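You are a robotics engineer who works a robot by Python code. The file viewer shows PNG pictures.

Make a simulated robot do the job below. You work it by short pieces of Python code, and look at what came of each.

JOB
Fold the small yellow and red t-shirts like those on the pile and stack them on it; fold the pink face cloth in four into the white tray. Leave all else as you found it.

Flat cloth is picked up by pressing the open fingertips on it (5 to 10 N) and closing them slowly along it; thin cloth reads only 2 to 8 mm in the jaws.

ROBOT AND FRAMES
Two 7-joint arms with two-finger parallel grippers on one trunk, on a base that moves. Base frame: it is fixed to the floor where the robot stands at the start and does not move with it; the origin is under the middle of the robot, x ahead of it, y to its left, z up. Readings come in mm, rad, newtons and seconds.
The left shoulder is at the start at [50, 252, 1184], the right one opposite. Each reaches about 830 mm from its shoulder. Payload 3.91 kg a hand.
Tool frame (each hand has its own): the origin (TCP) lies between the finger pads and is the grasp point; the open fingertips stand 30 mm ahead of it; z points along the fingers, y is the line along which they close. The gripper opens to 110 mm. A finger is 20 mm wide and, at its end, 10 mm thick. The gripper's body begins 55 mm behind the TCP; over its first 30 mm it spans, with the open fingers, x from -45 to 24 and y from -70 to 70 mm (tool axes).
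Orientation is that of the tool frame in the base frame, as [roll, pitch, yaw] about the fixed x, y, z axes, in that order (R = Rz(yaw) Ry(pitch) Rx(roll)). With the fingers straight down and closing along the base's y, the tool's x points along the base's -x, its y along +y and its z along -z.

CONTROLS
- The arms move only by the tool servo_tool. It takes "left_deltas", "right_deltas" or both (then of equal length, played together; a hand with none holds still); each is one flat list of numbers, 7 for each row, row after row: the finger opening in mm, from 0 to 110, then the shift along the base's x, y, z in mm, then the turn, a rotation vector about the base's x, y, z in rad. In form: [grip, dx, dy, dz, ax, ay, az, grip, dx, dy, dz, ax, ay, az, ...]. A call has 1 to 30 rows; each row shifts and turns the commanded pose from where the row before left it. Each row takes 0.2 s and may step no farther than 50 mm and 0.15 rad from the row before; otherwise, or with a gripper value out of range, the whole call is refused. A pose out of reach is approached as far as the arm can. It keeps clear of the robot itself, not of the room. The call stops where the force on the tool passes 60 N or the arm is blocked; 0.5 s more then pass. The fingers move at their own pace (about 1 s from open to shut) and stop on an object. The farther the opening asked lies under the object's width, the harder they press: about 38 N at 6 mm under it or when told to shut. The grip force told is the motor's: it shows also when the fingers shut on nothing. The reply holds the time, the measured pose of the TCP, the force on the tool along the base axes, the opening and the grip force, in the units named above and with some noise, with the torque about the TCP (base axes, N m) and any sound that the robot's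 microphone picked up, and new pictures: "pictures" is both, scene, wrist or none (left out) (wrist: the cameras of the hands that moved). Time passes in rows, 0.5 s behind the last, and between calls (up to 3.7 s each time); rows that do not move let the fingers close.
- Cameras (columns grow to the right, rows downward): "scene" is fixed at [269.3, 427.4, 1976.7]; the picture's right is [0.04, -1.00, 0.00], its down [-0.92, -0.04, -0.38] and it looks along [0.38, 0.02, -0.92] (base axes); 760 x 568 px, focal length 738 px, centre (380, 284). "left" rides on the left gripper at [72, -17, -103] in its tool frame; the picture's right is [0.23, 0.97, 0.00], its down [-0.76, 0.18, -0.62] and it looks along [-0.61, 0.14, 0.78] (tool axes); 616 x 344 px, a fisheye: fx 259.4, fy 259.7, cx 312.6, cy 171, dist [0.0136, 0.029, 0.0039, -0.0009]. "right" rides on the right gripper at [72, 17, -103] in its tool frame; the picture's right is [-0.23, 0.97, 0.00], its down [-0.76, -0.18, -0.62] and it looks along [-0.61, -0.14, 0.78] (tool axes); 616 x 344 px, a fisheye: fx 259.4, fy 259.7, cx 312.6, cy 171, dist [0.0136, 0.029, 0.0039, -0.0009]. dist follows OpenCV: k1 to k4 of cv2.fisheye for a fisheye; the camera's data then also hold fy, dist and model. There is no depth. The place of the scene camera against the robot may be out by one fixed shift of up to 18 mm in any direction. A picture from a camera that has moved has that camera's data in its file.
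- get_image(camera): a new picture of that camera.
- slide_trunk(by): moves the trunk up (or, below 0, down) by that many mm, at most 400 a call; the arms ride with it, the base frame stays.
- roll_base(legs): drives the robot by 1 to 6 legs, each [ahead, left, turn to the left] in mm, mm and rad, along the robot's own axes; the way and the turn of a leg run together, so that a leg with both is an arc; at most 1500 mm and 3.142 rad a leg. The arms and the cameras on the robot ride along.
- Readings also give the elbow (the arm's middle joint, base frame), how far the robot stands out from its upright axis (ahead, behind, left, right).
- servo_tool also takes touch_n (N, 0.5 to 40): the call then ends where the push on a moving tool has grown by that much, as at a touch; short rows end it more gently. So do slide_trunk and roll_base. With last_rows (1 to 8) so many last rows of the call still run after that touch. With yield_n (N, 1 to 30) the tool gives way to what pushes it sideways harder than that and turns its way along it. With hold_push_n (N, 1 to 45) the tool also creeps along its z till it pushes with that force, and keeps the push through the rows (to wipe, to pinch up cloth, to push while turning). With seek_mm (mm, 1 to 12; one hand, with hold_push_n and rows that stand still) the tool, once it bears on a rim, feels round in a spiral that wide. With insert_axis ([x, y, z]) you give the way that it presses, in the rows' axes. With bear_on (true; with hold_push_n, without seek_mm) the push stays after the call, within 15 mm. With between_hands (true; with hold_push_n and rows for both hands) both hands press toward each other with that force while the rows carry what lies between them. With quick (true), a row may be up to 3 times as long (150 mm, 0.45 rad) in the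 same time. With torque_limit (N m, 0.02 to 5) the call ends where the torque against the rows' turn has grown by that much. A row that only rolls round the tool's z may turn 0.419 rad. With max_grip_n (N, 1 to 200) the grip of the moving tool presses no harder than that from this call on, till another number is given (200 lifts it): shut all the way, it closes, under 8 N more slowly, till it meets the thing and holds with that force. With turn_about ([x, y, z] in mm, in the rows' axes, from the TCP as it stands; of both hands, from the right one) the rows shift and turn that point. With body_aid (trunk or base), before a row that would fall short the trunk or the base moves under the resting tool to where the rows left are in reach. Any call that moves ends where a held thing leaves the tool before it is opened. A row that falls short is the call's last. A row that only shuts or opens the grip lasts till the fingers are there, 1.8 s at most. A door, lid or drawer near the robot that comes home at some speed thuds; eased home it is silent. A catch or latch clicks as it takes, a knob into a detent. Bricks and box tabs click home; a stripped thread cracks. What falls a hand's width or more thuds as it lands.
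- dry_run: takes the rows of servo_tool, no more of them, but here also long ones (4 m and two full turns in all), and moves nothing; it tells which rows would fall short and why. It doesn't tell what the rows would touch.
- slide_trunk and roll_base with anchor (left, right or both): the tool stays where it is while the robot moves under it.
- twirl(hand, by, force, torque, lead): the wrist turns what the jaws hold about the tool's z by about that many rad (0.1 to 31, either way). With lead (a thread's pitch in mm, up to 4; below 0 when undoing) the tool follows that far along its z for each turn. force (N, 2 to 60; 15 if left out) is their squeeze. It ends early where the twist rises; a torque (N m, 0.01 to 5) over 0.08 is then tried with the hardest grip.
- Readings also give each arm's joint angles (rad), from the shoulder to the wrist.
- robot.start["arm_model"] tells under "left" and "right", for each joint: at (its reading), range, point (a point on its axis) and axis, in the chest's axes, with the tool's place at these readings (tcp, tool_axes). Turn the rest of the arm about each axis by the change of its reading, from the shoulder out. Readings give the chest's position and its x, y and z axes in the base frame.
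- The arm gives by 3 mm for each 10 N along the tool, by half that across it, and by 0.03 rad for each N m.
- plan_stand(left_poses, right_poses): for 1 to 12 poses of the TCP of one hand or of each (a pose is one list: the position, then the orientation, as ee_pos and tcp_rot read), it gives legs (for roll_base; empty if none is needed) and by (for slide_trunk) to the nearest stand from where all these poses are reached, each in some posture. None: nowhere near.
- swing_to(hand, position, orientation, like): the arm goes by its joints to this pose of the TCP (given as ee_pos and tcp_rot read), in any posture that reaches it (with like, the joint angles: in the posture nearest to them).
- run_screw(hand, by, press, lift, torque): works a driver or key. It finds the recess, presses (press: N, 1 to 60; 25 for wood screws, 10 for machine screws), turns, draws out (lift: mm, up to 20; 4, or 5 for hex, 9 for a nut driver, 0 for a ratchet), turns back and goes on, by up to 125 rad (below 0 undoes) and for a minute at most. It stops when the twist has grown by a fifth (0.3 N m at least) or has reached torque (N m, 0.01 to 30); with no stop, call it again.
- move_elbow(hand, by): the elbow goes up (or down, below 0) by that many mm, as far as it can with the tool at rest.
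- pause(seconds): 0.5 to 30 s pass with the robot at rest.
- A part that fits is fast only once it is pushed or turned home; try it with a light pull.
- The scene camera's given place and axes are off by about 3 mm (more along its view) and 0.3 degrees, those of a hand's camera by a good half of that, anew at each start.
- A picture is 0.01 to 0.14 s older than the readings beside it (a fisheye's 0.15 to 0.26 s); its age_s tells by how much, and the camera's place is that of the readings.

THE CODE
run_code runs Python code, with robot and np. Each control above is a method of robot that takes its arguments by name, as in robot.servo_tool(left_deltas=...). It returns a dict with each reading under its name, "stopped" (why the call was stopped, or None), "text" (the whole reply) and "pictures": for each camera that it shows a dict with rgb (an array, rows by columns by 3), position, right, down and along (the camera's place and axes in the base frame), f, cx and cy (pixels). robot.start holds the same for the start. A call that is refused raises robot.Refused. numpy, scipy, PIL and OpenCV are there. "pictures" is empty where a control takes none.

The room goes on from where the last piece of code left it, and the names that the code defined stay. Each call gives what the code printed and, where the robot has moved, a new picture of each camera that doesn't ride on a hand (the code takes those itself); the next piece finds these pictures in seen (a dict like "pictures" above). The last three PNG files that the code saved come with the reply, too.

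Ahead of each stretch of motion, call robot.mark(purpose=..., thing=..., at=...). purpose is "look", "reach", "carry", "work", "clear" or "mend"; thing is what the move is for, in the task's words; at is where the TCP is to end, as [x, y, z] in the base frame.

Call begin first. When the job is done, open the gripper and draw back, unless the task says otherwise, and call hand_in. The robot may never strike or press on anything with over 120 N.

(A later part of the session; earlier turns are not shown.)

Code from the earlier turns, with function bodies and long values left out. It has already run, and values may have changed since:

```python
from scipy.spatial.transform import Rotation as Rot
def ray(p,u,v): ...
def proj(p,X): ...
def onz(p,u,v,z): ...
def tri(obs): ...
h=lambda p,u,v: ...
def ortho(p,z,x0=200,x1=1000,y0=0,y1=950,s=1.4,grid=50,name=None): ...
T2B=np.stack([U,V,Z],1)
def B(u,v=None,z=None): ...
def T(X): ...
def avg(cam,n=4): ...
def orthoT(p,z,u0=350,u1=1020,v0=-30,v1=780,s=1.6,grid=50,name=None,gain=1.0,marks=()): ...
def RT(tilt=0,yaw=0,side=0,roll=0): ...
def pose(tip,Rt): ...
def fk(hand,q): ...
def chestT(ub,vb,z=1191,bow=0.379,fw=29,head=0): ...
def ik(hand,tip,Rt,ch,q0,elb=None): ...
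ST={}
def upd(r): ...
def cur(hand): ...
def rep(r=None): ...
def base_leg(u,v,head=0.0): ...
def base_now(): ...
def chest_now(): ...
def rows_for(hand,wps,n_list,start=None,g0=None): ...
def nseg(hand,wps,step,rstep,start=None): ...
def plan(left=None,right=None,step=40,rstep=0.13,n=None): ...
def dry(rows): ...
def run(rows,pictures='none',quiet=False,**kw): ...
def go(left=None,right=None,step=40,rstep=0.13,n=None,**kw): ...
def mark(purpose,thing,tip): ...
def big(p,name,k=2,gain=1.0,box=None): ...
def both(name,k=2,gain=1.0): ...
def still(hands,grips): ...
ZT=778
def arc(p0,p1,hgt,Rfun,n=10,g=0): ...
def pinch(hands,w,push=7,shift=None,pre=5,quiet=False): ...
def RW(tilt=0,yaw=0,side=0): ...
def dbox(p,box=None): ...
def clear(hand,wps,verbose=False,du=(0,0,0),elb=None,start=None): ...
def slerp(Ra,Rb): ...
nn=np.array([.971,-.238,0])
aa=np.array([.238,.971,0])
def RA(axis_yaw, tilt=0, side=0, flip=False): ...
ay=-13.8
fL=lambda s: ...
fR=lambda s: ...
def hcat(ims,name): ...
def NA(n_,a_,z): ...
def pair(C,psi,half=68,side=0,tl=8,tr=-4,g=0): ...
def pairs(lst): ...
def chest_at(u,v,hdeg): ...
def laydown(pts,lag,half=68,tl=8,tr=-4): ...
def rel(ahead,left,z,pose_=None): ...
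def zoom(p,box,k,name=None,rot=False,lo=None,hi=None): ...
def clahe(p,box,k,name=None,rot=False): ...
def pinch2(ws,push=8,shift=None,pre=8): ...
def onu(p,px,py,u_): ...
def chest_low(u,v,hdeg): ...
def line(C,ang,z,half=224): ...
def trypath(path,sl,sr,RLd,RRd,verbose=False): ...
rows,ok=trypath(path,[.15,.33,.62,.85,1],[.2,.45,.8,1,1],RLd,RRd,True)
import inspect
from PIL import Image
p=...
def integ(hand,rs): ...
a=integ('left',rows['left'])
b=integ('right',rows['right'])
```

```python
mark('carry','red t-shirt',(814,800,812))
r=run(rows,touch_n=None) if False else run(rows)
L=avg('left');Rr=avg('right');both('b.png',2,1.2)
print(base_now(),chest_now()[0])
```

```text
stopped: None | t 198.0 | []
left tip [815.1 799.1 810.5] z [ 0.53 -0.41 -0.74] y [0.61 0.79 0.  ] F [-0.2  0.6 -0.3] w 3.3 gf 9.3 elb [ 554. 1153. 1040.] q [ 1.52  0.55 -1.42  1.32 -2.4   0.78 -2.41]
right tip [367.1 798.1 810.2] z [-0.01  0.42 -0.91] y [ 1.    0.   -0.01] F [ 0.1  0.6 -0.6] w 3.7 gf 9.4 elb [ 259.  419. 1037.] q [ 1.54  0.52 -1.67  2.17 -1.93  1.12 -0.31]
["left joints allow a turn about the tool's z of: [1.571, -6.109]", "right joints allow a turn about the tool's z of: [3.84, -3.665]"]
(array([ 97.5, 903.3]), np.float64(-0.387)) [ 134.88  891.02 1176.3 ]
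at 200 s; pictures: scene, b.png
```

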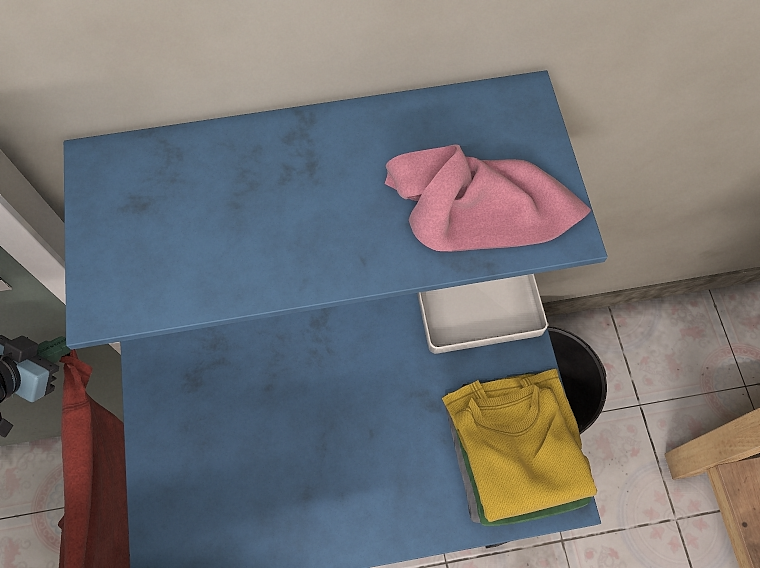

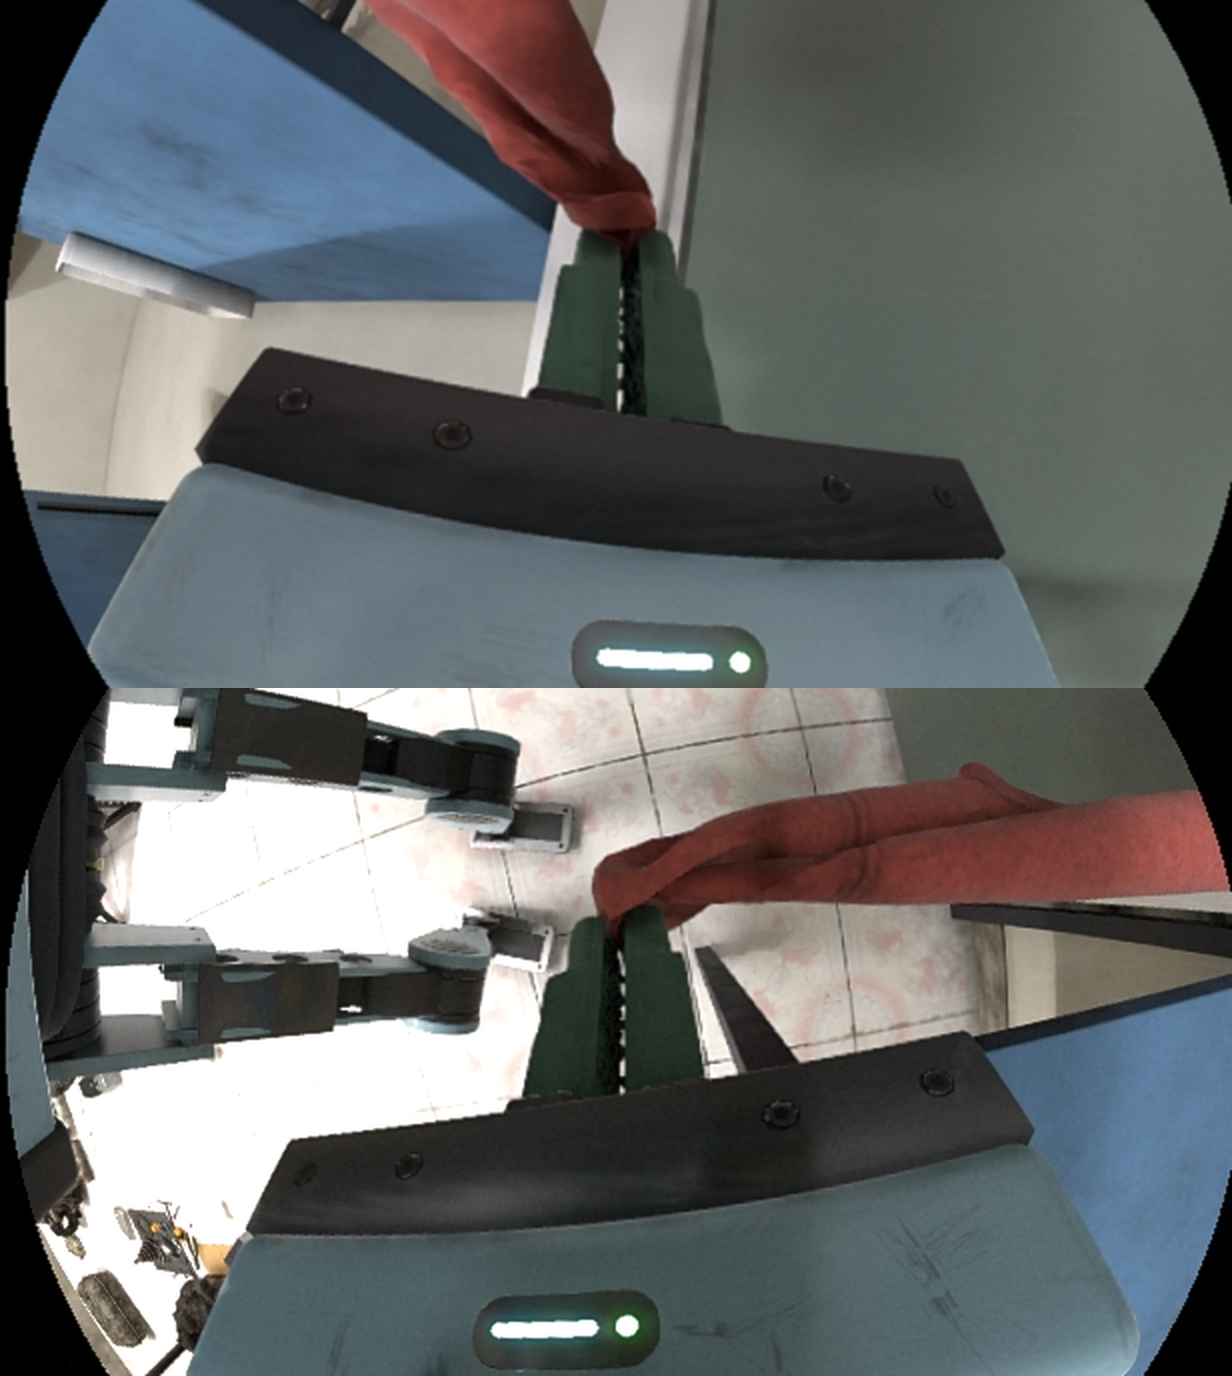

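```python
print(NA,nn,aa,ay)
pl,RL_=cur('left');pr,RR_=cur('right')
for dv in (-100,-250,-400):
  for du_ in (0,25):
    clear('left',[(pl+[du_,dv,-8],RL_,0)],True,du=(du_,dv,0),start=(pl+[du_,dv,-8],RL_))
print(ST['stands out'],ST['trunk travel left (down, up)'])
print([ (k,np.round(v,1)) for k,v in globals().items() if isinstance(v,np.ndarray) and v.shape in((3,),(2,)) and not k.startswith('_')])
```

```text
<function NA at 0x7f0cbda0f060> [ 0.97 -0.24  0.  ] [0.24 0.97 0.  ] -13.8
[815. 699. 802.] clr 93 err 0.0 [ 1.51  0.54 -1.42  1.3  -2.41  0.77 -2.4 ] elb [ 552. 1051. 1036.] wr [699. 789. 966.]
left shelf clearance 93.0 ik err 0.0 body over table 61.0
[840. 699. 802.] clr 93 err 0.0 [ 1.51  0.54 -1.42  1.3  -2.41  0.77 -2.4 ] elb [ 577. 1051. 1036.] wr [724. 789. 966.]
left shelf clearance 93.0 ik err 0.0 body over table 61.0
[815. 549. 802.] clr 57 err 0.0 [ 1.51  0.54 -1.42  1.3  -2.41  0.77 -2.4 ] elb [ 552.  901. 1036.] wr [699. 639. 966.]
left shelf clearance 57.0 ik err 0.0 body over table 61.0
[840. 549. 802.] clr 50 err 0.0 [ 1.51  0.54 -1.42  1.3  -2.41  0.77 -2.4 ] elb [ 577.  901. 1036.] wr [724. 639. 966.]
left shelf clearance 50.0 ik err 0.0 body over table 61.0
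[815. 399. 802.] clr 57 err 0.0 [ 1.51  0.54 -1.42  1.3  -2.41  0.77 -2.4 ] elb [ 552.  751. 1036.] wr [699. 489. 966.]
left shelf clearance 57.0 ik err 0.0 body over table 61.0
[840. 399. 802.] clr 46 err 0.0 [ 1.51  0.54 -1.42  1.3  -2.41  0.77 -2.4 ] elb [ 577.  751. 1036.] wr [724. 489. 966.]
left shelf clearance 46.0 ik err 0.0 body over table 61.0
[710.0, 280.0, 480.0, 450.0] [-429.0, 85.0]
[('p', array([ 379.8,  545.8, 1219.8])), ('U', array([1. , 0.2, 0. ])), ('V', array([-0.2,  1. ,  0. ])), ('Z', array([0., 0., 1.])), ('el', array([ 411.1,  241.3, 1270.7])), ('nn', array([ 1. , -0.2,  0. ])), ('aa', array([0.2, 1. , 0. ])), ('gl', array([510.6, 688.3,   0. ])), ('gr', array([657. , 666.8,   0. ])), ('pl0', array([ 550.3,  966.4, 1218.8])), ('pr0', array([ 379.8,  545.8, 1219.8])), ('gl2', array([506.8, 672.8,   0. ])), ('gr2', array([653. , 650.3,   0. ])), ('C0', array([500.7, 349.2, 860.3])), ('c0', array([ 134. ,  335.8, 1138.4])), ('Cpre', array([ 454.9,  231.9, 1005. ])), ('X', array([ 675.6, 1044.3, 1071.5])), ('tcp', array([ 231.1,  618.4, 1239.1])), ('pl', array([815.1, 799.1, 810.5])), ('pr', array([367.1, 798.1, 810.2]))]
at 200 s; pictures: none, as the robot has not moved
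```

```python
(ub_,vb_),h_=base_now()
mark('carry','red t-shirt',(815,389,810))
r=upd(robot.roll_base(legs=[base_leg(ub_,vb_-410,h_)])); rep(r)
print(base_now(),chest_now()[0])
S=avg('scene');orthoT(S,ZT+2,300,900,150,800,1.8,name='o.png',gain=1.2)
L=avg('left');Rr=avg('right');both('b.png',2,1.2)
```

```text
stopped: None | t 204.6 | []
left tip [816.4 393.7 810.5] z [ 0.53 -0.41 -0.74] y [0.62 0.79 0.  ] F [-0.1  0.4  0. ] w 3.3 gf 8.8 elb [ 557.  749. 1040.] q [ 1.52  0.55 -1.42  1.32 -2.4   0.78 -2.41]
right tip [368.  396.2 810.2] z [-0.    0.42 -0.91] y [ 1. -0. -0.] F [-0.2  0.7 -0.3] w 3.7 gf 9.0 elb [ 255.   17. 1036.] q [ 1.54  0.52 -1.67  2.17 -1.93  1.11 -0.32]
(array([101.5, 505.4]), np.float64(-0.392)) [ 136.59  490.41 1176.4 ]
at 205 s; pictures: scene, o.png, b.png
```

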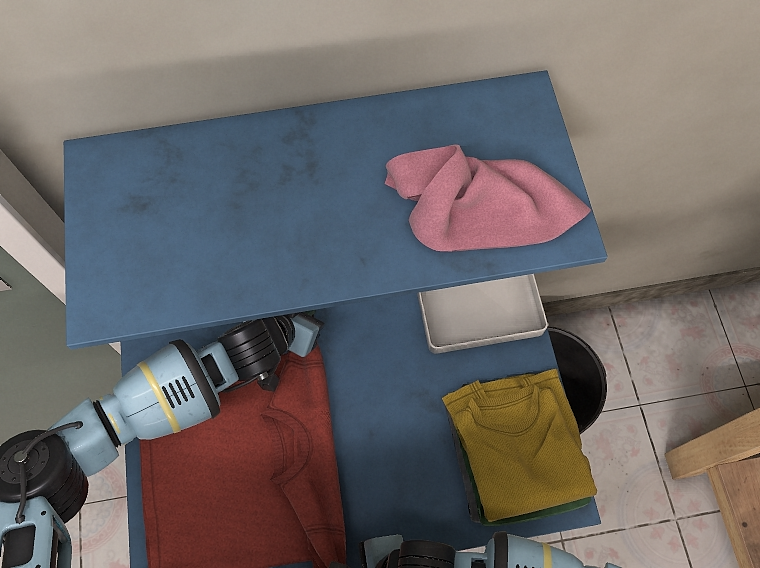

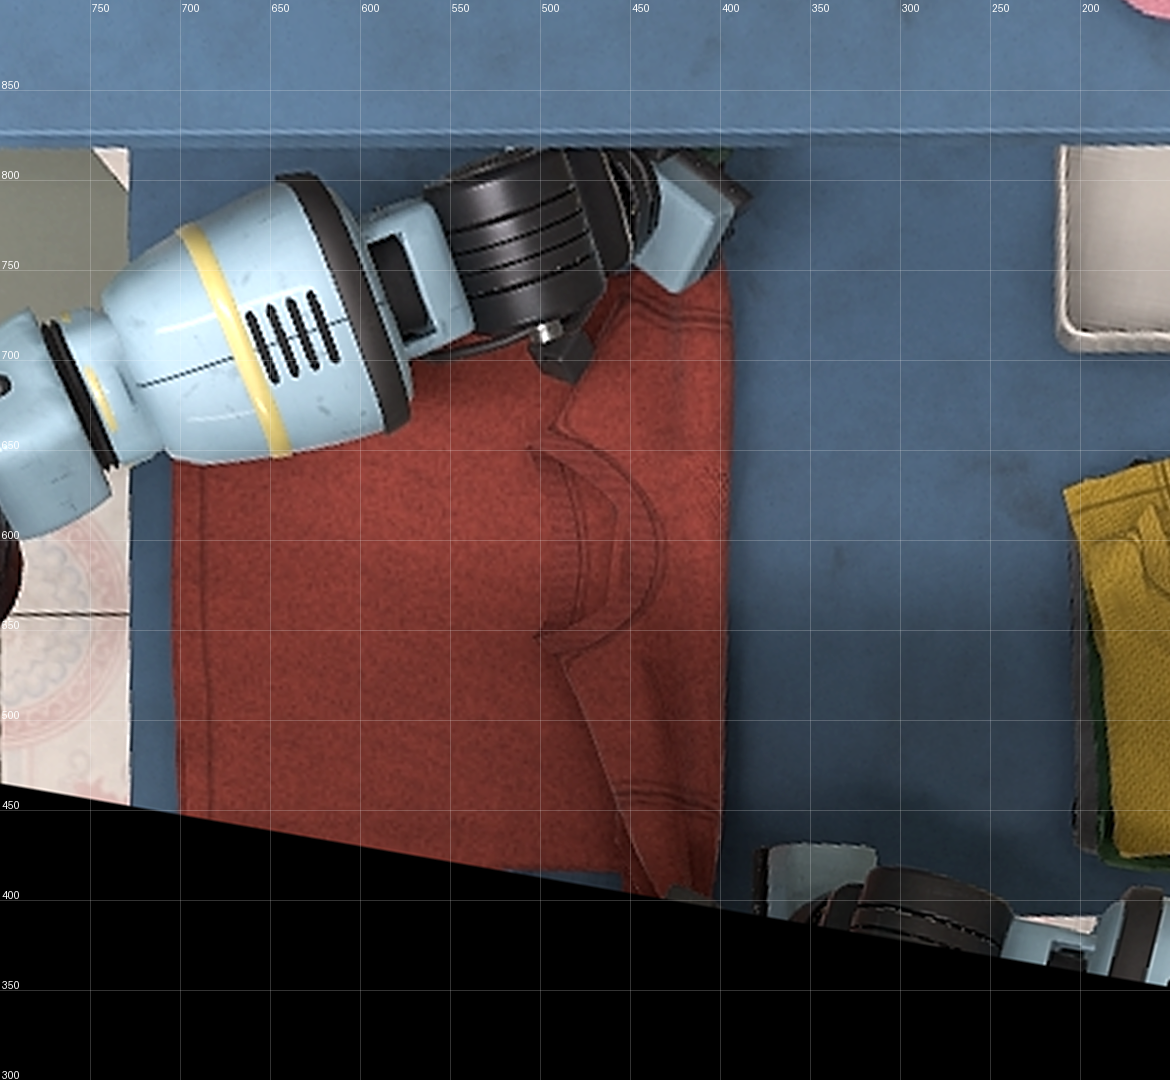

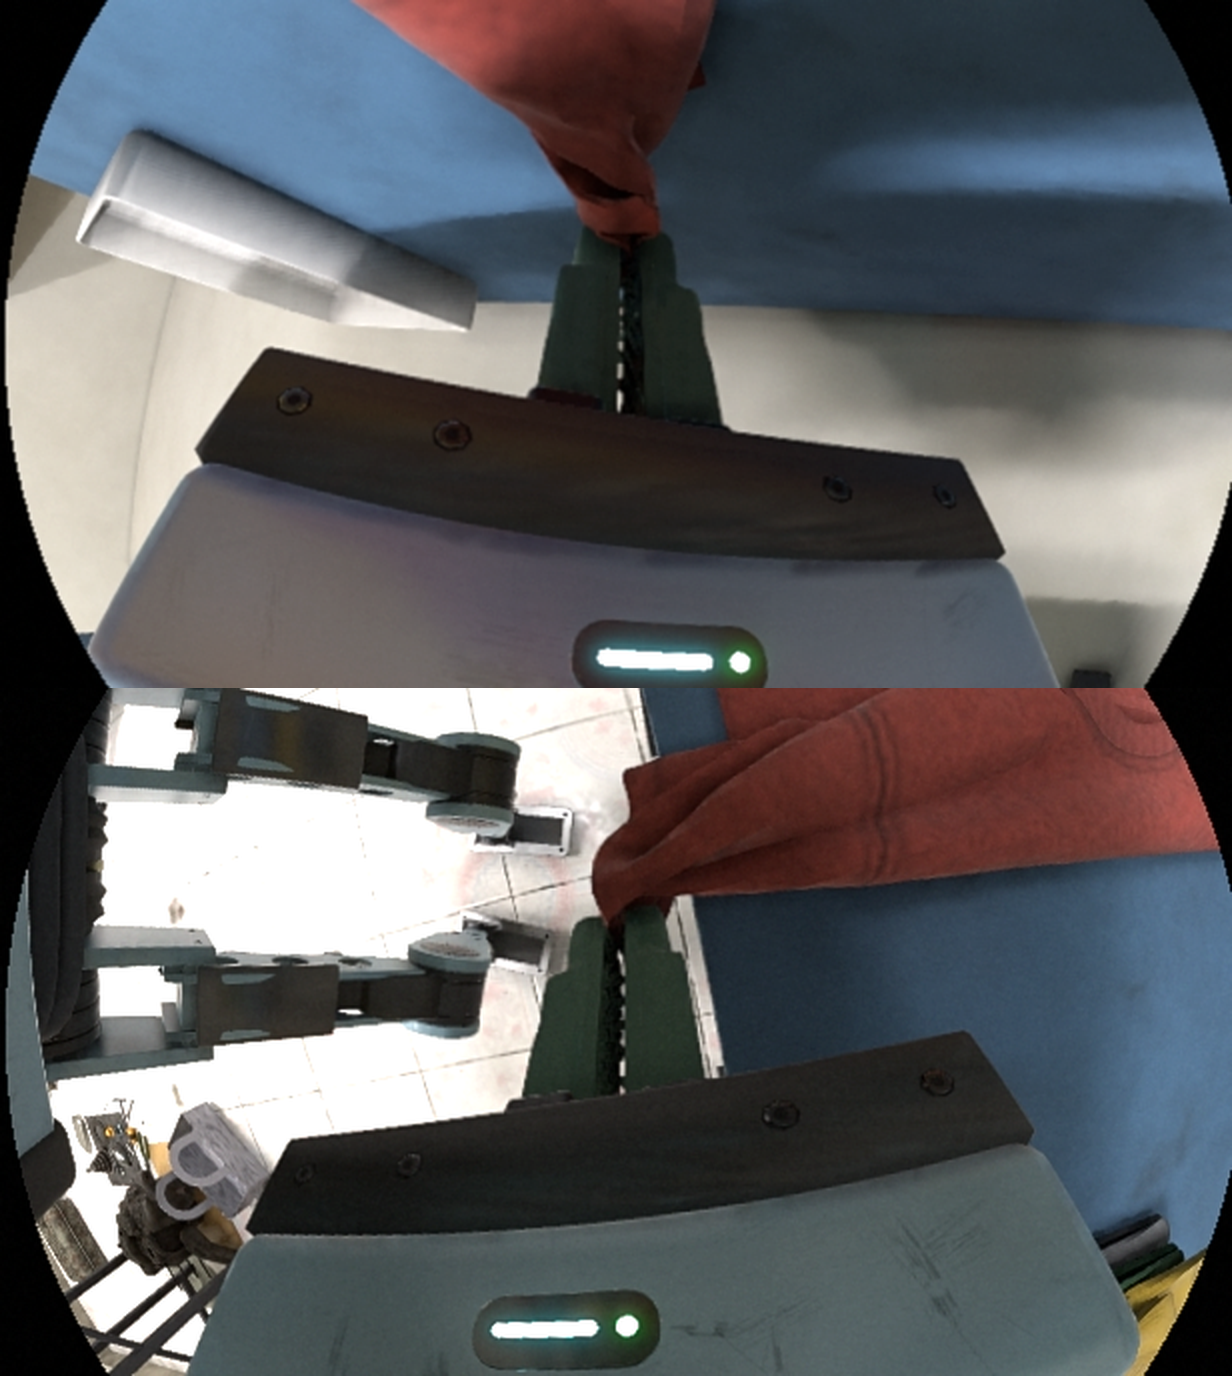

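```python
pl,RL_=cur('left');pr,RR_=cur('right')
for tl,yw in ((30,-60),(35,-55),(40,-50)):
    R1=RT(tl,yw); y=R1[:,1]
    p1=np.array([818,394,787.]); p2=p1+y*40
    lw=[(p1,R1,0),(p1+y*3,R1,26),(p2,R1,26)]
    clear('left',lw,True); dry(plan(lw,None,step=14))
for tl in (10,20,30):
    lw=[((600,480,830),RT(tl,0),28),((600,480,780),RT(tl,0),28),((600,380,830),RT(tl,0,10),28),((600,285,785),RT(tl,0,25),28)]
    clear('left',lw,True); dry(plan(lw,None))
```

```text
[818. 394. 787.] clr 2 err 18.3 [ 1.88  0.44 -2.05  1.11 -1.57  0.52 -2.98] elb [ 581.  705. 1121.] wr [741. 485. 976.]
[821. 396. 787.] clr 1 err 19.4 [ 1.88  0.44 -2.05  1.11 -1.57  0.52 -2.98] elb [ 581.  706. 1121.] wr [742. 486. 976.]
[853. 414. 787.] clr -3 err 33.7 [ 1.88  0.44 -2.08  1.05 -1.57  0.49 -2.98] elb [ 581.  707. 1122.] wr [757. 501. 974.]
left shelf clearance -3.0 ik err 33.7 body over table 68.0
dry(8 rows): left hand would fall short: row 4, 6, 7, 8 (row 4: joint 7 at its end (1 is at the shoulder); short by 5.0 mm and 0.105 rad; another posture of the arm reaches the last pose; with body_aid the robot looks for a place from which the rows are in reach)
[818. 394. 787.] clr 8 err 1.6 [ 1.84  0.46 -2.    1.1  -1.57  0.46 -2.98] elb [ 579.  715. 1111.] wr [744. 497. 967.]
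[820. 396. 787.] clr 7 err 2.7 [ 1.84  0.47 -2.    1.1  -1.57  0.46 -2.98] elb [ 579.  715. 1111.] wr [745. 498. 967.]
[851. 417. 787.] clr 3 err 16.3 [ 1.84  0.48 -2.03  1.05 -1.57  0.43 -2.98] elb [ 579.  719. 1112.] wr [759. 515. 966.]
left shelf clearance 3.0 ik err 16.3 body over table 61.0
dry(7 rows): left hand would fall short: row 5, 6, 7 (row 5: joint 7 at its end (1 is at the shoulder); short by 11.0 mm and 0.0 rad; another posture of the arm reaches the last pose; with body_aid the robot looks for a place from which the rows are in reach)
[818. 394. 787.] clr 53 err 0.0 [ 1.52  0.54 -1.44  1.19 -2.09  0.65 -2.85] elb [ 557.  746. 1039.] wr [727. 502. 956.]
[820. 396. 787.] clr 52 err 0.0 [ 1.53  0.54 -1.44  1.18 -2.08  0.64 -2.86] elb [ 557.  746. 1039.] wr [729. 504. 956.]
[849. 420. 787.] clr 27 err 0.0 [ 1.67  0.54 -1.71  1.07 -1.78  0.49 -2.98] elb [ 569.  742. 1073.] wr [758. 528. 956.]
left shelf clearance 27.0 ik err 0.0 body over table 51.0
dry(7 rows): every row is in reach
[745. 422. 817.] clr 46 err 0.0 [ 1.52  0.61 -1.4   1.6  -2.4   1.14 -2.09] elb [ 555.  771. 1044.] wr [ 645.  479. 1004.]
[674. 451. 823.] clr 62 err 0.0 [ 1.51  0.64 -1.38  1.8  -2.3   1.42 -1.82] elb [ 554.  781. 1045.] wr [ 599.  476. 1029.]
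[600. 480. 830.] clr 89 err 0.0 [ 1.49  0.66 -1.35  1.95 -2.14  1.64 -1.53] elb [ 550.  788. 1041.] wr [ 562.  480. 1047.]
[600. 480. 780.] clr 111 err 0.0 [ 1.42  0.65 -1.4   1.88 -2.22  1.54 -1.55] elb [ 541.  787. 1021.] wr [562. 480. 997.]
[600. 447. 796.] clr 102 err 0.0 [ 1.47  0.52 -1.4   1.79 -2.19  1.64 -1.53] elb [ 551.  743. 1025.] wr [ 562.  434. 1013.]
[600. 414. 813.] clr 95 err 0.0 [ 1.53  0.39 -1.4   1.68 -2.16  1.72 -1.53] elb [ 555.  698. 1032.] wr [ 562.  389. 1028.]
[600. 380. 830.] clr 90 err 0.0 [ 1.58  0.26 -1.41  1.53 -2.13  1.79 -1.55] elb [ 553.  651. 1044.] wr [ 562.  342. 1043.]
[600. 349. 815.] clr 97 err 0.0 [ 1.59  0.1  -1.45  1.3  -2.14  1.8  -1.6 ] elb [ 538.  600. 1045.] wr [ 562.  293. 1024.]
[600. 317. 800.] clr 107 err 0.0 [ 1.6  -0.09 -1.49  1.01 -2.15  1.79 -1.69] elb [ 511.  545. 1049.] wr [ 562.  243. 1004.]
[600. 285. 785.] clr 120 err 0.4 [ 1.62 -0.38 -1.57  0.47 -2.15  1.7  -1.89] elb [ 449.  470. 1062.] wr [562. 194. 981.]
left shelf clearance 46.0 ik err 0.4 body over table 48.0
dry(15 rows): left hand would fall short: row 15 (row 15: the arm would meet the robot's body; short by 5.0 mm and 0.017 rad; the last pose is in reach with the trunk moved by -150.0 mm; with body_aid the robot looks for a place from which the rows are in reach)
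[745. 422. 817.] clr 58 err 0.0 [ 1.49  0.62 -1.4   1.64 -2.49  1.13 -2.05] elb [ 552.  776. 1037.] wr [634. 481. 998.]
[674. 451. 823.] clr 87 err 0.0 [ 1.46  0.65 -1.38  1.86 -2.46  1.43 -1.76] elb [ 548.  786. 1033.] wr [ 576.  479. 1019.]
[600. 480. 830.] clr 118 err 0.0 [ 1.42  0.65 -1.35  2.04 -2.37  1.7  -1.46] elb [ 543.  788. 1024.] wr [ 525.  480. 1037.]
[600. 480. 780.] clr 136 err 0.0 [ 1.36  0.64 -1.4   1.97 -2.46  1.6  -1.47] elb [ 533.  788. 1005.] wr [525. 480. 987.]
[600. 447. 796.] clr 124 err 0.0 [ 1.41  0.51 -1.4   1.88 -2.42  1.7  -1.47] elb [ 542.  743. 1008.] wr [ 525.  435. 1003.]
[600. 414. 813.] clr 115 err 0.0 [ 1.47  0.38 -1.4   1.77 -2.38  1.79 -1.48] elb [ 546.  698. 1015.] wr [ 525.  390. 1018.]
[600. 380. 830.] clr 112 err 0.0 [ 1.52  0.25 -1.4   1.63 -2.35  1.85 -1.51] elb [ 545.  652. 1025.] wr [ 525.  344. 1034.]
[600. 349. 815.] clr 124 err 0.0 [ 1.53  0.1  -1.44  1.41 -2.36  1.86 -1.56] elb [ 531.  604. 1027.] wr [ 525.  295. 1015.]
[600. 317. 800.] clr 143 err 0.0 [ 1.55 -0.07 -1.48  1.14 -2.36  1.83 -1.64] elb [ 507.  553. 1031.] wr [525. 247. 995.]
[600. 285. 785.] clr 155 err 0.0 [ 1.55 -0.3  -1.53  0.74 -2.38  1.76 -1.77] elb [ 462.  492. 1041.] wr [525. 198. 972.]
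left shelf clearance 58.0 ik err 0.0 body over table 40.0
dry(15 rows): every row is in reach
[745. 422. 817.] clr 70 err 0.0 [ 1.46  0.63 -1.38  1.67 -2.59  1.13 -2.01] elb [ 548.  779. 1030.] wr [624. 483. 990.]
[674. 451. 823.] clr 112 err 0.0 [ 1.41  0.65 -1.37  1.92 -2.63  1.45 -1.72] elb [ 540.  789. 1020.] wr [ 554.  481. 1006.]
[600. 480. 830.] clr 140 err 0.0 [ 1.34  0.63 -1.35  2.11 -2.62  1.77 -1.43] elb [ 532.  785. 1003.] wr [ 490.  480. 1021.]
[600. 480. 780.] clr 159 err 0.0 [ 1.28  0.62 -1.41  2.02 -2.71  1.67 -1.42] elb [521. 787. 985.] wr [490. 480. 971.]
[600. 447. 796.] clr 147 err 0.0 [ 1.33  0.49 -1.41  1.94 -2.66  1.77 -1.44] elb [529. 742. 987.] wr [490. 436. 987.]
[600. 414. 813.] clr 137 err 0.0 [ 1.39  0.37 -1.4   1.84 -2.63  1.85 -1.47] elb [534. 697. 992.] wr [ 490.  392. 1002.]
[600. 380. 830.] clr 132 err 0.0 [ 1.44  0.24 -1.4   1.71 -2.59  1.92 -1.51] elb [ 533.  652. 1003.] wr [ 490.  347. 1018.]
[600. 349. 815.] clr 143 err 0.0 [ 1.46  0.1  -1.44  1.5  -2.59  1.91 -1.56] elb [ 520.  607. 1005.] wr [490. 299. 999.]
[600. 317. 800.] clr 160 err 0.0 [ 1.47 -0.06 -1.48  1.24 -2.6   1.88 -1.62] elb [ 499.  559. 1010.] wr [490. 252. 979.]
[600. 285. 785.] clr 188 err 0.0 [ 1.48 -0.26 -1.51  0.89 -2.61  1.81 -1.72] elb [ 463.  505. 1020.] wr [490. 204. 958.]
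left shelf clearance 70.0 ik err 0.0 body over table 30.0
dry(15 rows): every row is in reach
at 205 s; pictures: scene
```

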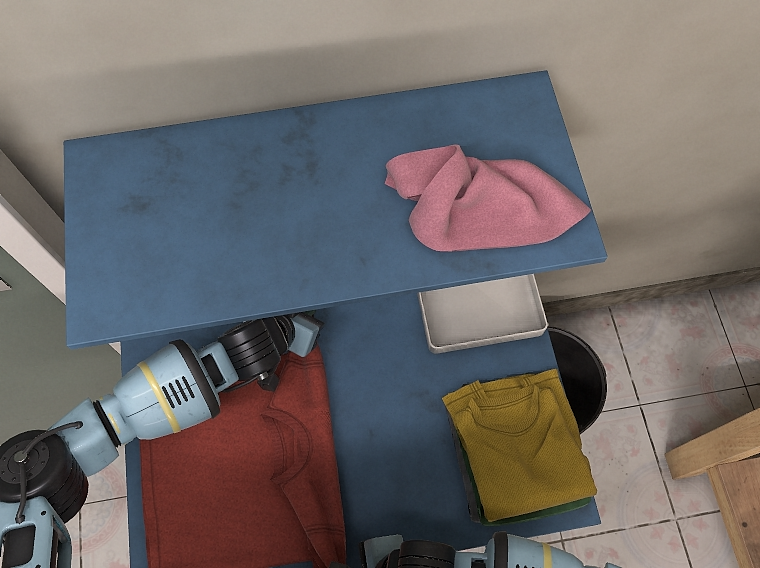

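```python
R1=RT(40,-45)
mark('clear','red t-shirt far sleeve',(850,410,790))
lw=[((818,394,789),R1,0),((820,395,789),R1,26),((824,397,789),R1,26),((852,410,790),R1,26),((852,414,815),R1,26)]
rw=[((368,396,789),None,0)]*5
rows=plan(lw,rw,step=16); d=dry(rows)
if 'every row' in d['text']:
    r=run(rows)
    mark('reach','red t-shirt collar',(600,476,832))
    r=go(left=[((780,440,842),slerp(R1,RT(20,0))(0.3),28),((600,476,832),RT(20,0),28)],step=42)
    L=avg('left');Rr=avg('right');both('b.png',2,1.2)
    orthoT(L,ZT+5,480,900,330,620,3,grid=20,name='o.png',gain=1.2)
```

```text
dry(8 rows): every row is in reach
stopped: None | t 207.4 | []
left tip [852.5 414.4 815. ] z [ 0.45 -0.45 -0.77] y [0.71 0.71 0.  ] F [-0.3  0.7  0.1] w 26.3 gf 0.0 elb [ 563.  746. 1057.] q [ 1.59  0.55 -1.44  1.14 -2.05  0.68 -2.83]
right tip [368.3 396.4 789.3] z [-0.    0.42 -0.91] y [ 1. -0. -0.] F [-0.2  0.6 -0.2] w 3.7 gf 8.4 elb [ 252.   19. 1025.] q [ 1.5   0.52 -1.69  2.13 -1.97  1.09 -0.34]
["left joints allow a turn about the tool's z of: [0.175, -6.283]", "right joints allow a turn about the tool's z of: [4.014, -3.491]"]
stopped: None | t 209.6 | []
left tip [599.5 476.4 832.4] z [ 0.34  0.   -0.94] y [-0.  1.  0.] F [-0.3  0.3  0.1] w 26.3 gf 0.0 elb [ 550.  783. 1039.] q [ 1.49  0.65 -1.42  2.04 -2.33  1.67 -1.42]
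right tip [368.4 396.3 789.2] z [-0.    0.42 -0.91] y [ 1. -0. -0.] F [-0.3  0.6 -0.3] w 3.7 gf 8.2 elb [ 252.   19. 1025.] q [ 1.5   0.52 -1.69  2.13 -1.97  1.09 -0.34]
["left joints allow a turn about the tool's z of: [2.094, -4.887]"]
at 210 s; pictures: scene, b.png, o.png
```

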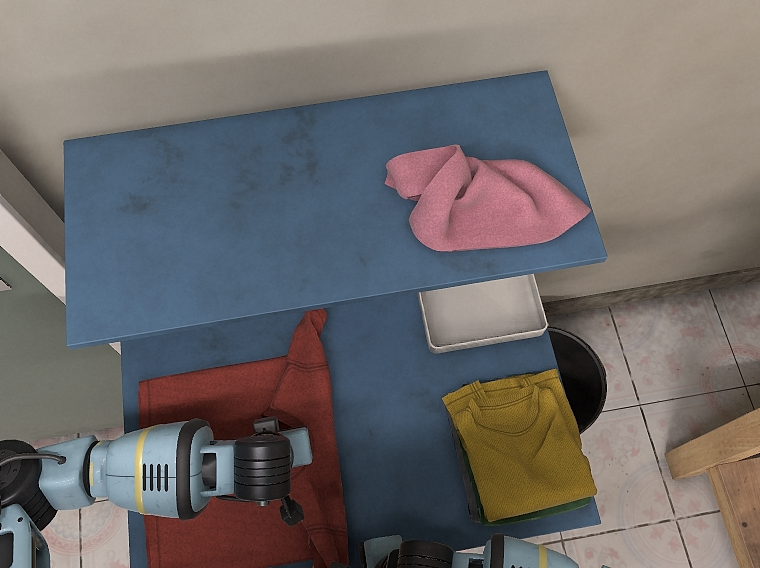

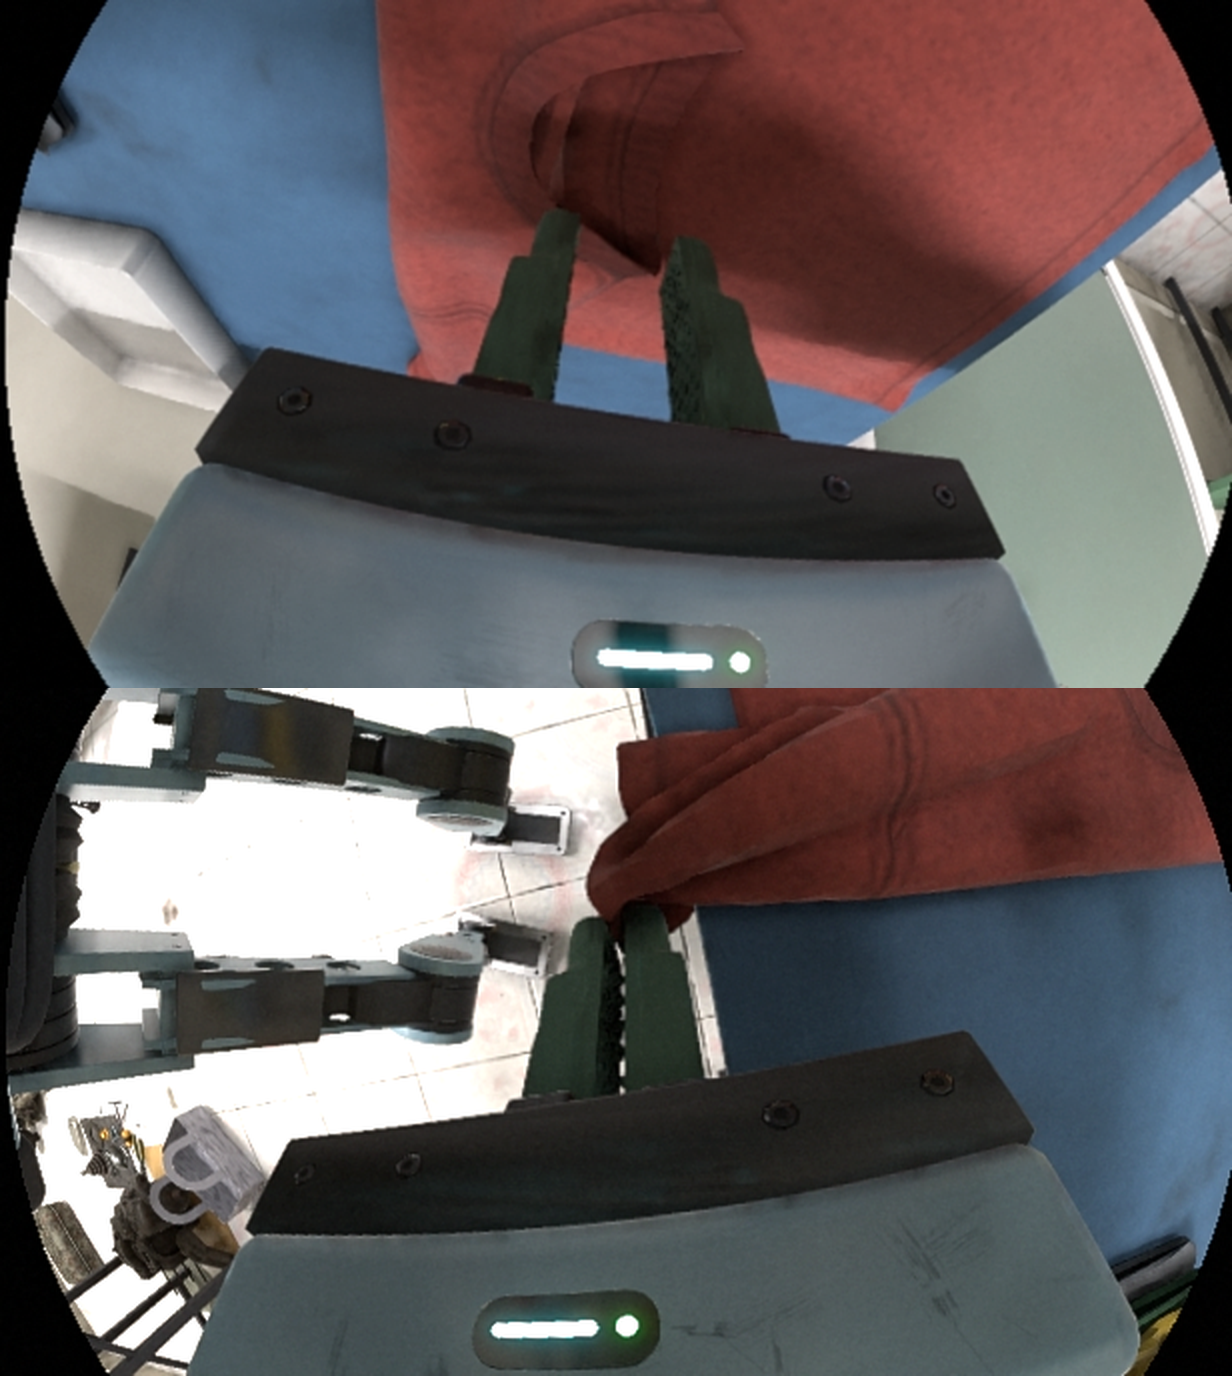

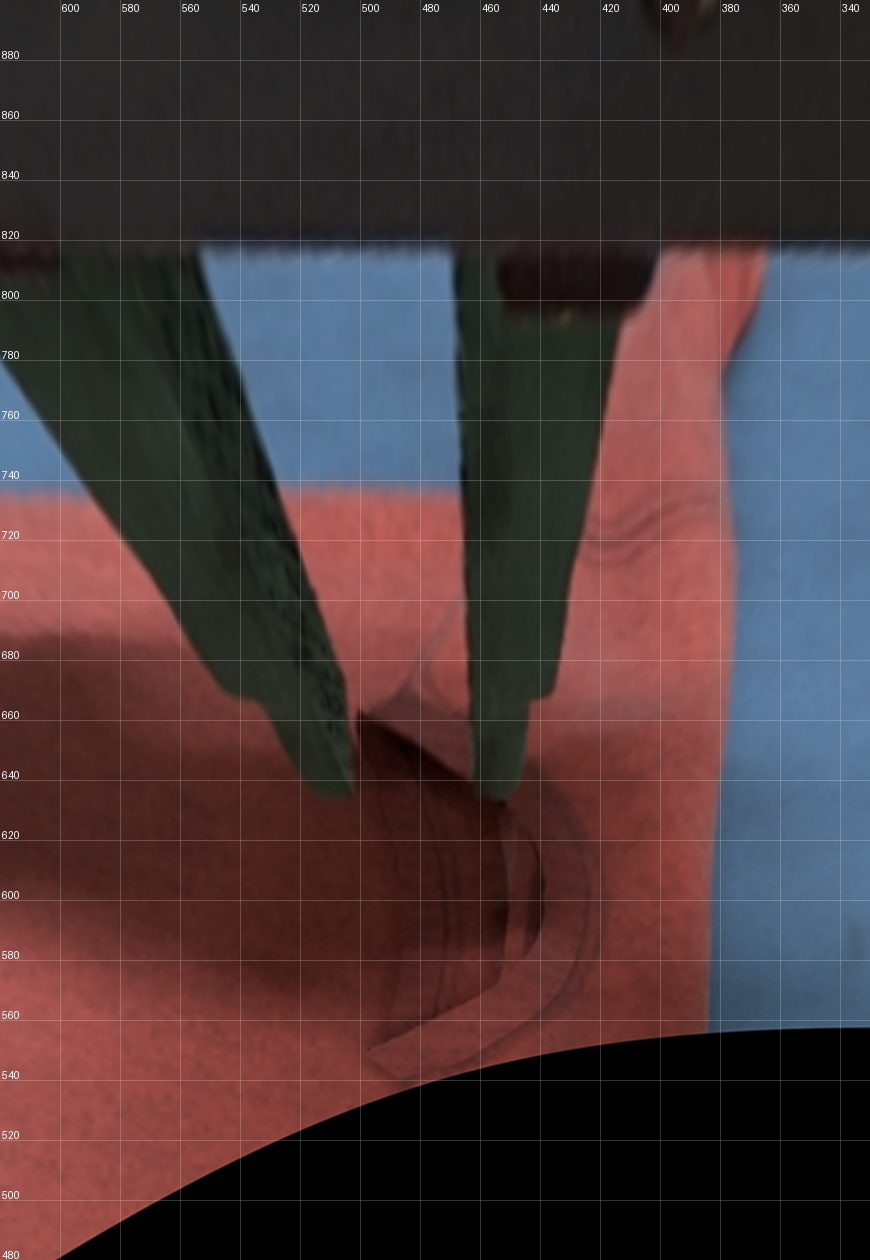

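```python
S=avg('scene',6)
a=orthoT(S,ZT+4,660,830,360,540,5,grid=20,gain=1.6)
a.save('o.png')
L=avg('left',8)
I=orthoT(L,ZT+6,520,680,380,540,6,grid=10,gain=2.0); I.save('o2.png')
Rr=avg('right',6)
orthoT(Rr,ZT+6,320,640,360,560,4,grid=20,gain=1.5,name='o3.png')
```

```text
at 210 s; pictures: o.png, o2.png, o3.png
```

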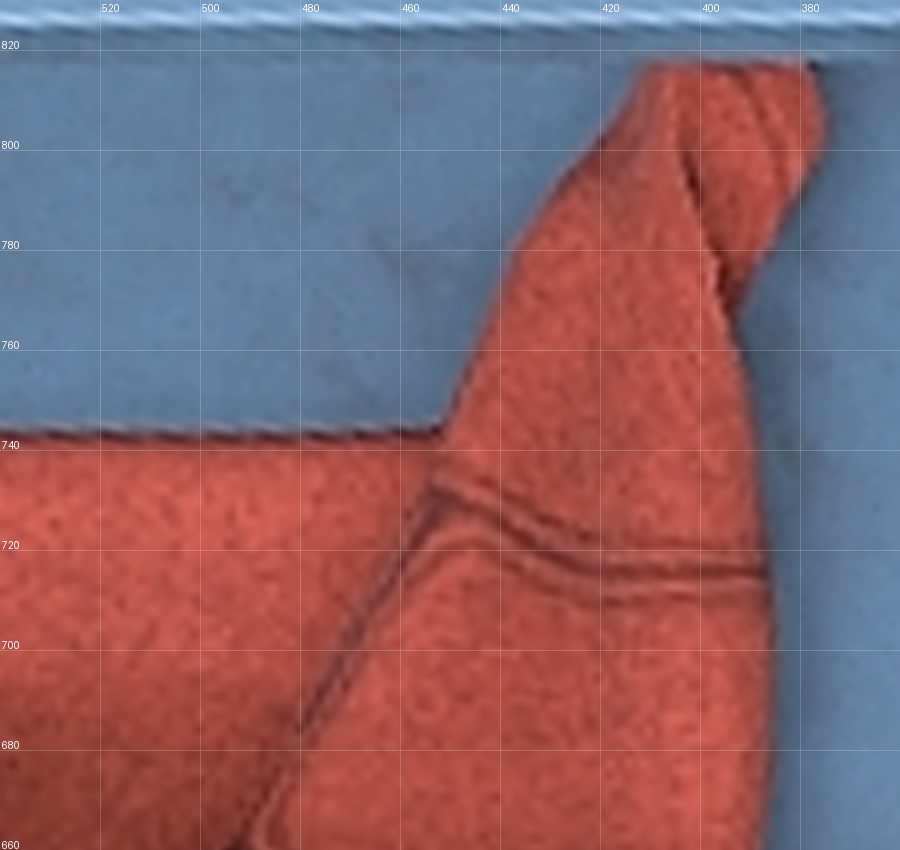

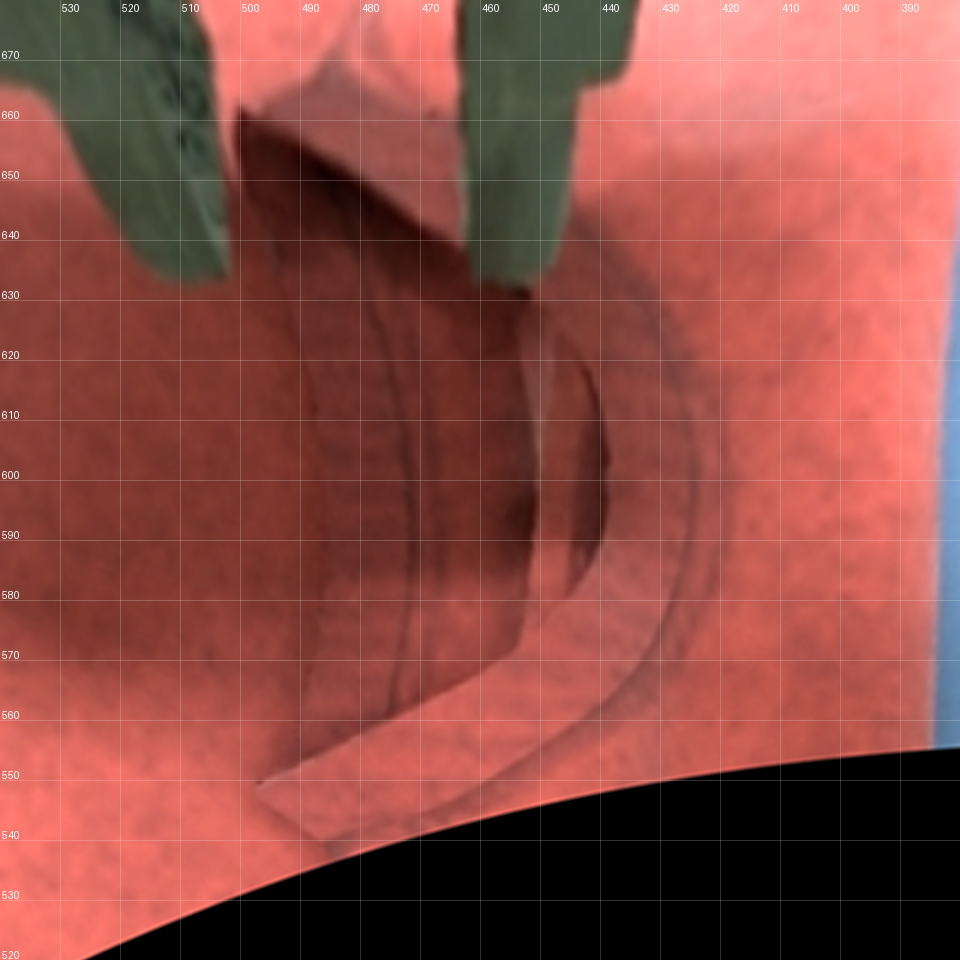

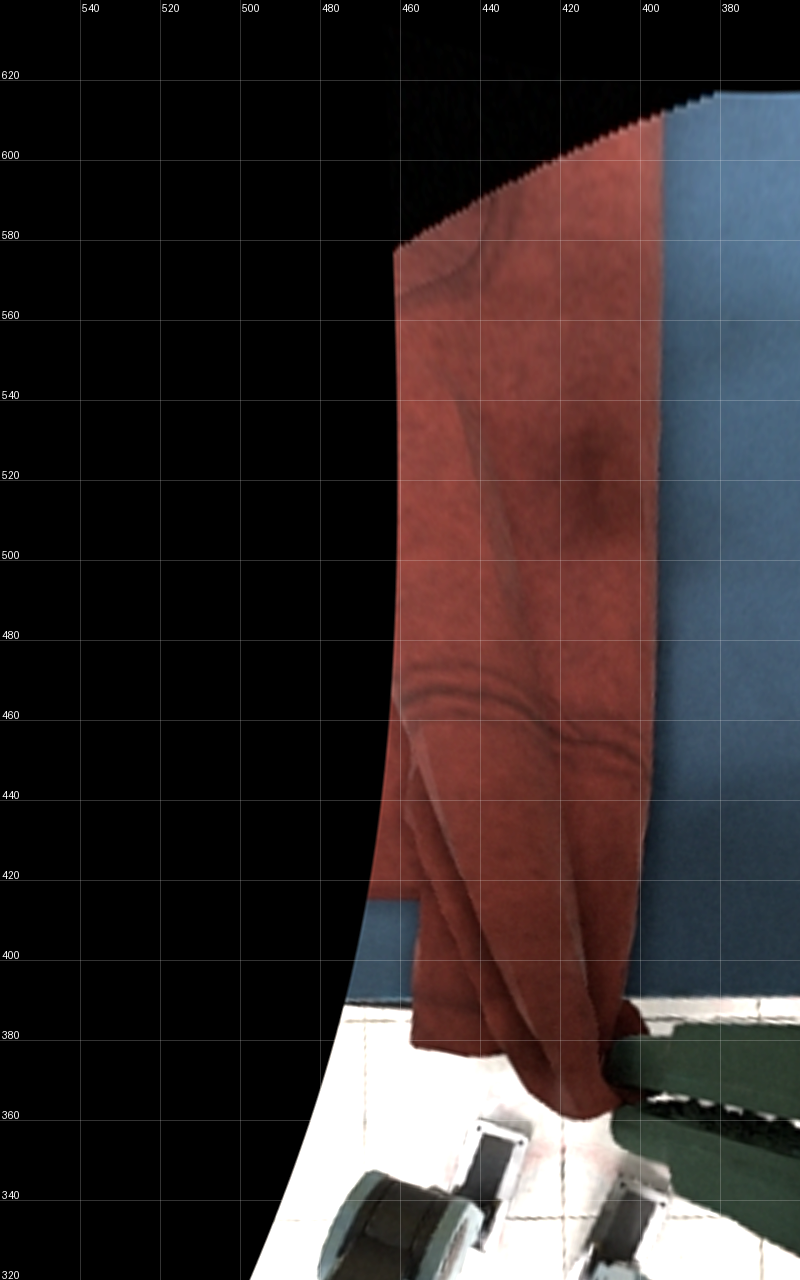

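```python
mark('reach','red t-shirt collar',(599,468,783))
r=go(left=[((599,468,790),RT(16,0),26)],step=22,quiet=True)
r=pinch2({'left':26},push=7,shift={'left':(0,1,0)},pre=6)
p0,R_=cur('left')
L=avg('left');big(L,'b.png',2,1.5)
```

```text
["left joints allow a turn about the tool's z of: [2.094, -4.887]"]
stopped: None | t 213.4 | []
left tip [601.5 476.5 782.6] z [ 0.28 -0.01 -0.96] y [ 0.    1.   -0.01] F [-0.6 -2.1  7.4] w 2.6 gf 5.4 elb [ 541.  786. 1022.] q [ 1.43  0.65 -1.44  1.93 -2.34  1.54 -1.48]
right tip [367.5 396.2 789.2] z [-0.    0.42 -0.91] y [ 1. -0. -0.] F [-0.2  0.6 -0.1] w 3.7 gf 8.8 elb [ 252.   19. 1025.] q [ 1.5   0.52 -1.69  2.13 -1.97  1.09 -0.34]
["left joints allow a turn about the tool's z of: [2.094, -5.061]"]
at 215 s; pictures: scene, b.png
```

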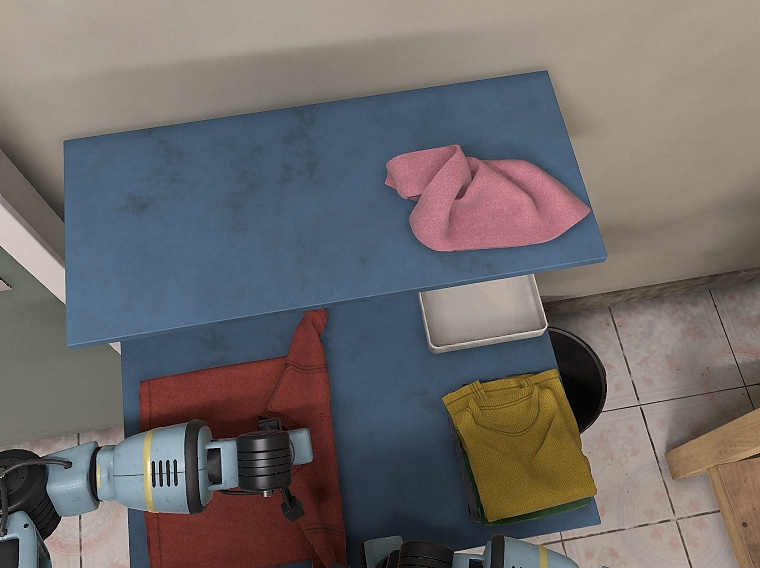

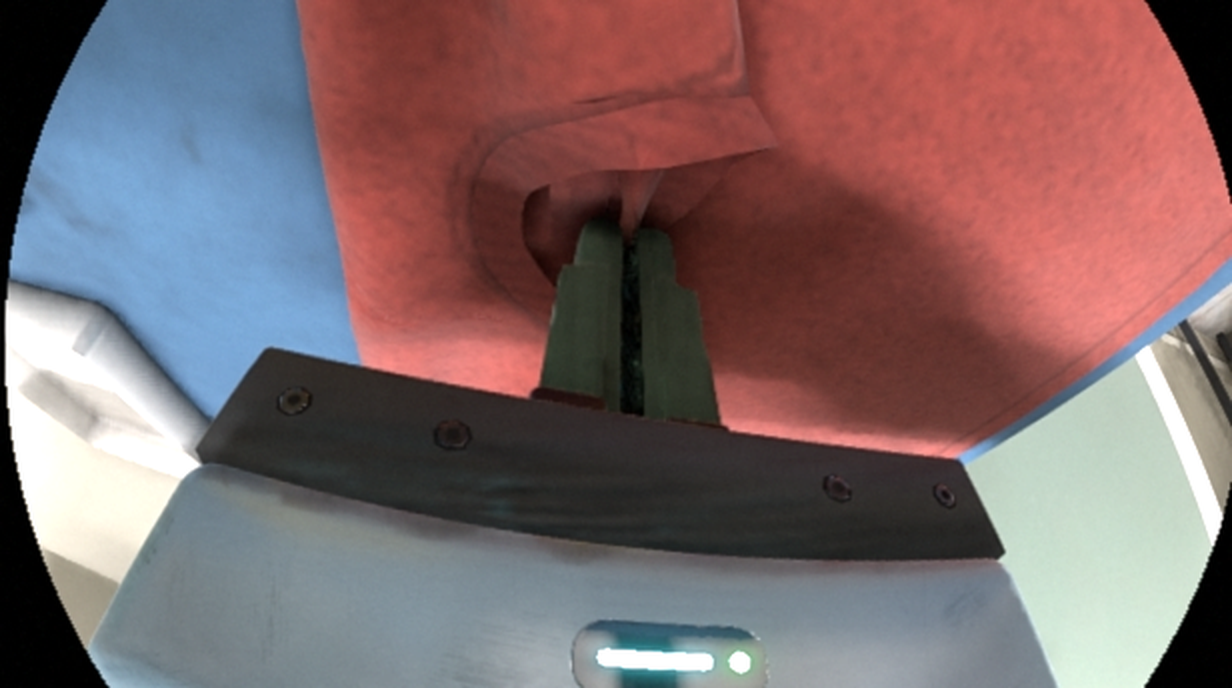

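```python
mark('work','red t-shirt collar flap',(584,305,787))
Rf=lambda s:RT(16+4*s,0,20*s)
W=arc(p0,(584,305,788),48,Rf,10)
r=go(left=W[:5],step=32)
L=avg('left');Rr=avg('right');both('b.png',2,1.3)
```

```text
stopped: None | t 216.4 | []
left tip [592.  392.7 830.1] z [ 0.31  0.17 -0.94] y [-0.01  0.98  0.18] F [-0.3  0.1 -0.3] w 2.6 gf 4.4 elb [ 558.  662. 1051.] q [ 1.61  0.29 -1.52  1.68 -2.21  1.79 -1.42]
right tip [367.9 396.4 789.2] z [-0.    0.42 -0.91] y [ 1. -0. -0.] F [-0.1  0.1  0. ] w 3.7 gf 8.7 elb [ 252.   19. 1025.] q [ 1.5   0.52 -1.69  2.13 -1.97  1.09 -0.34]
["left joints allow a turn about the tool's z of: [1.745, -4.538]"]
at 217 s; pictures: scene, b.png
```

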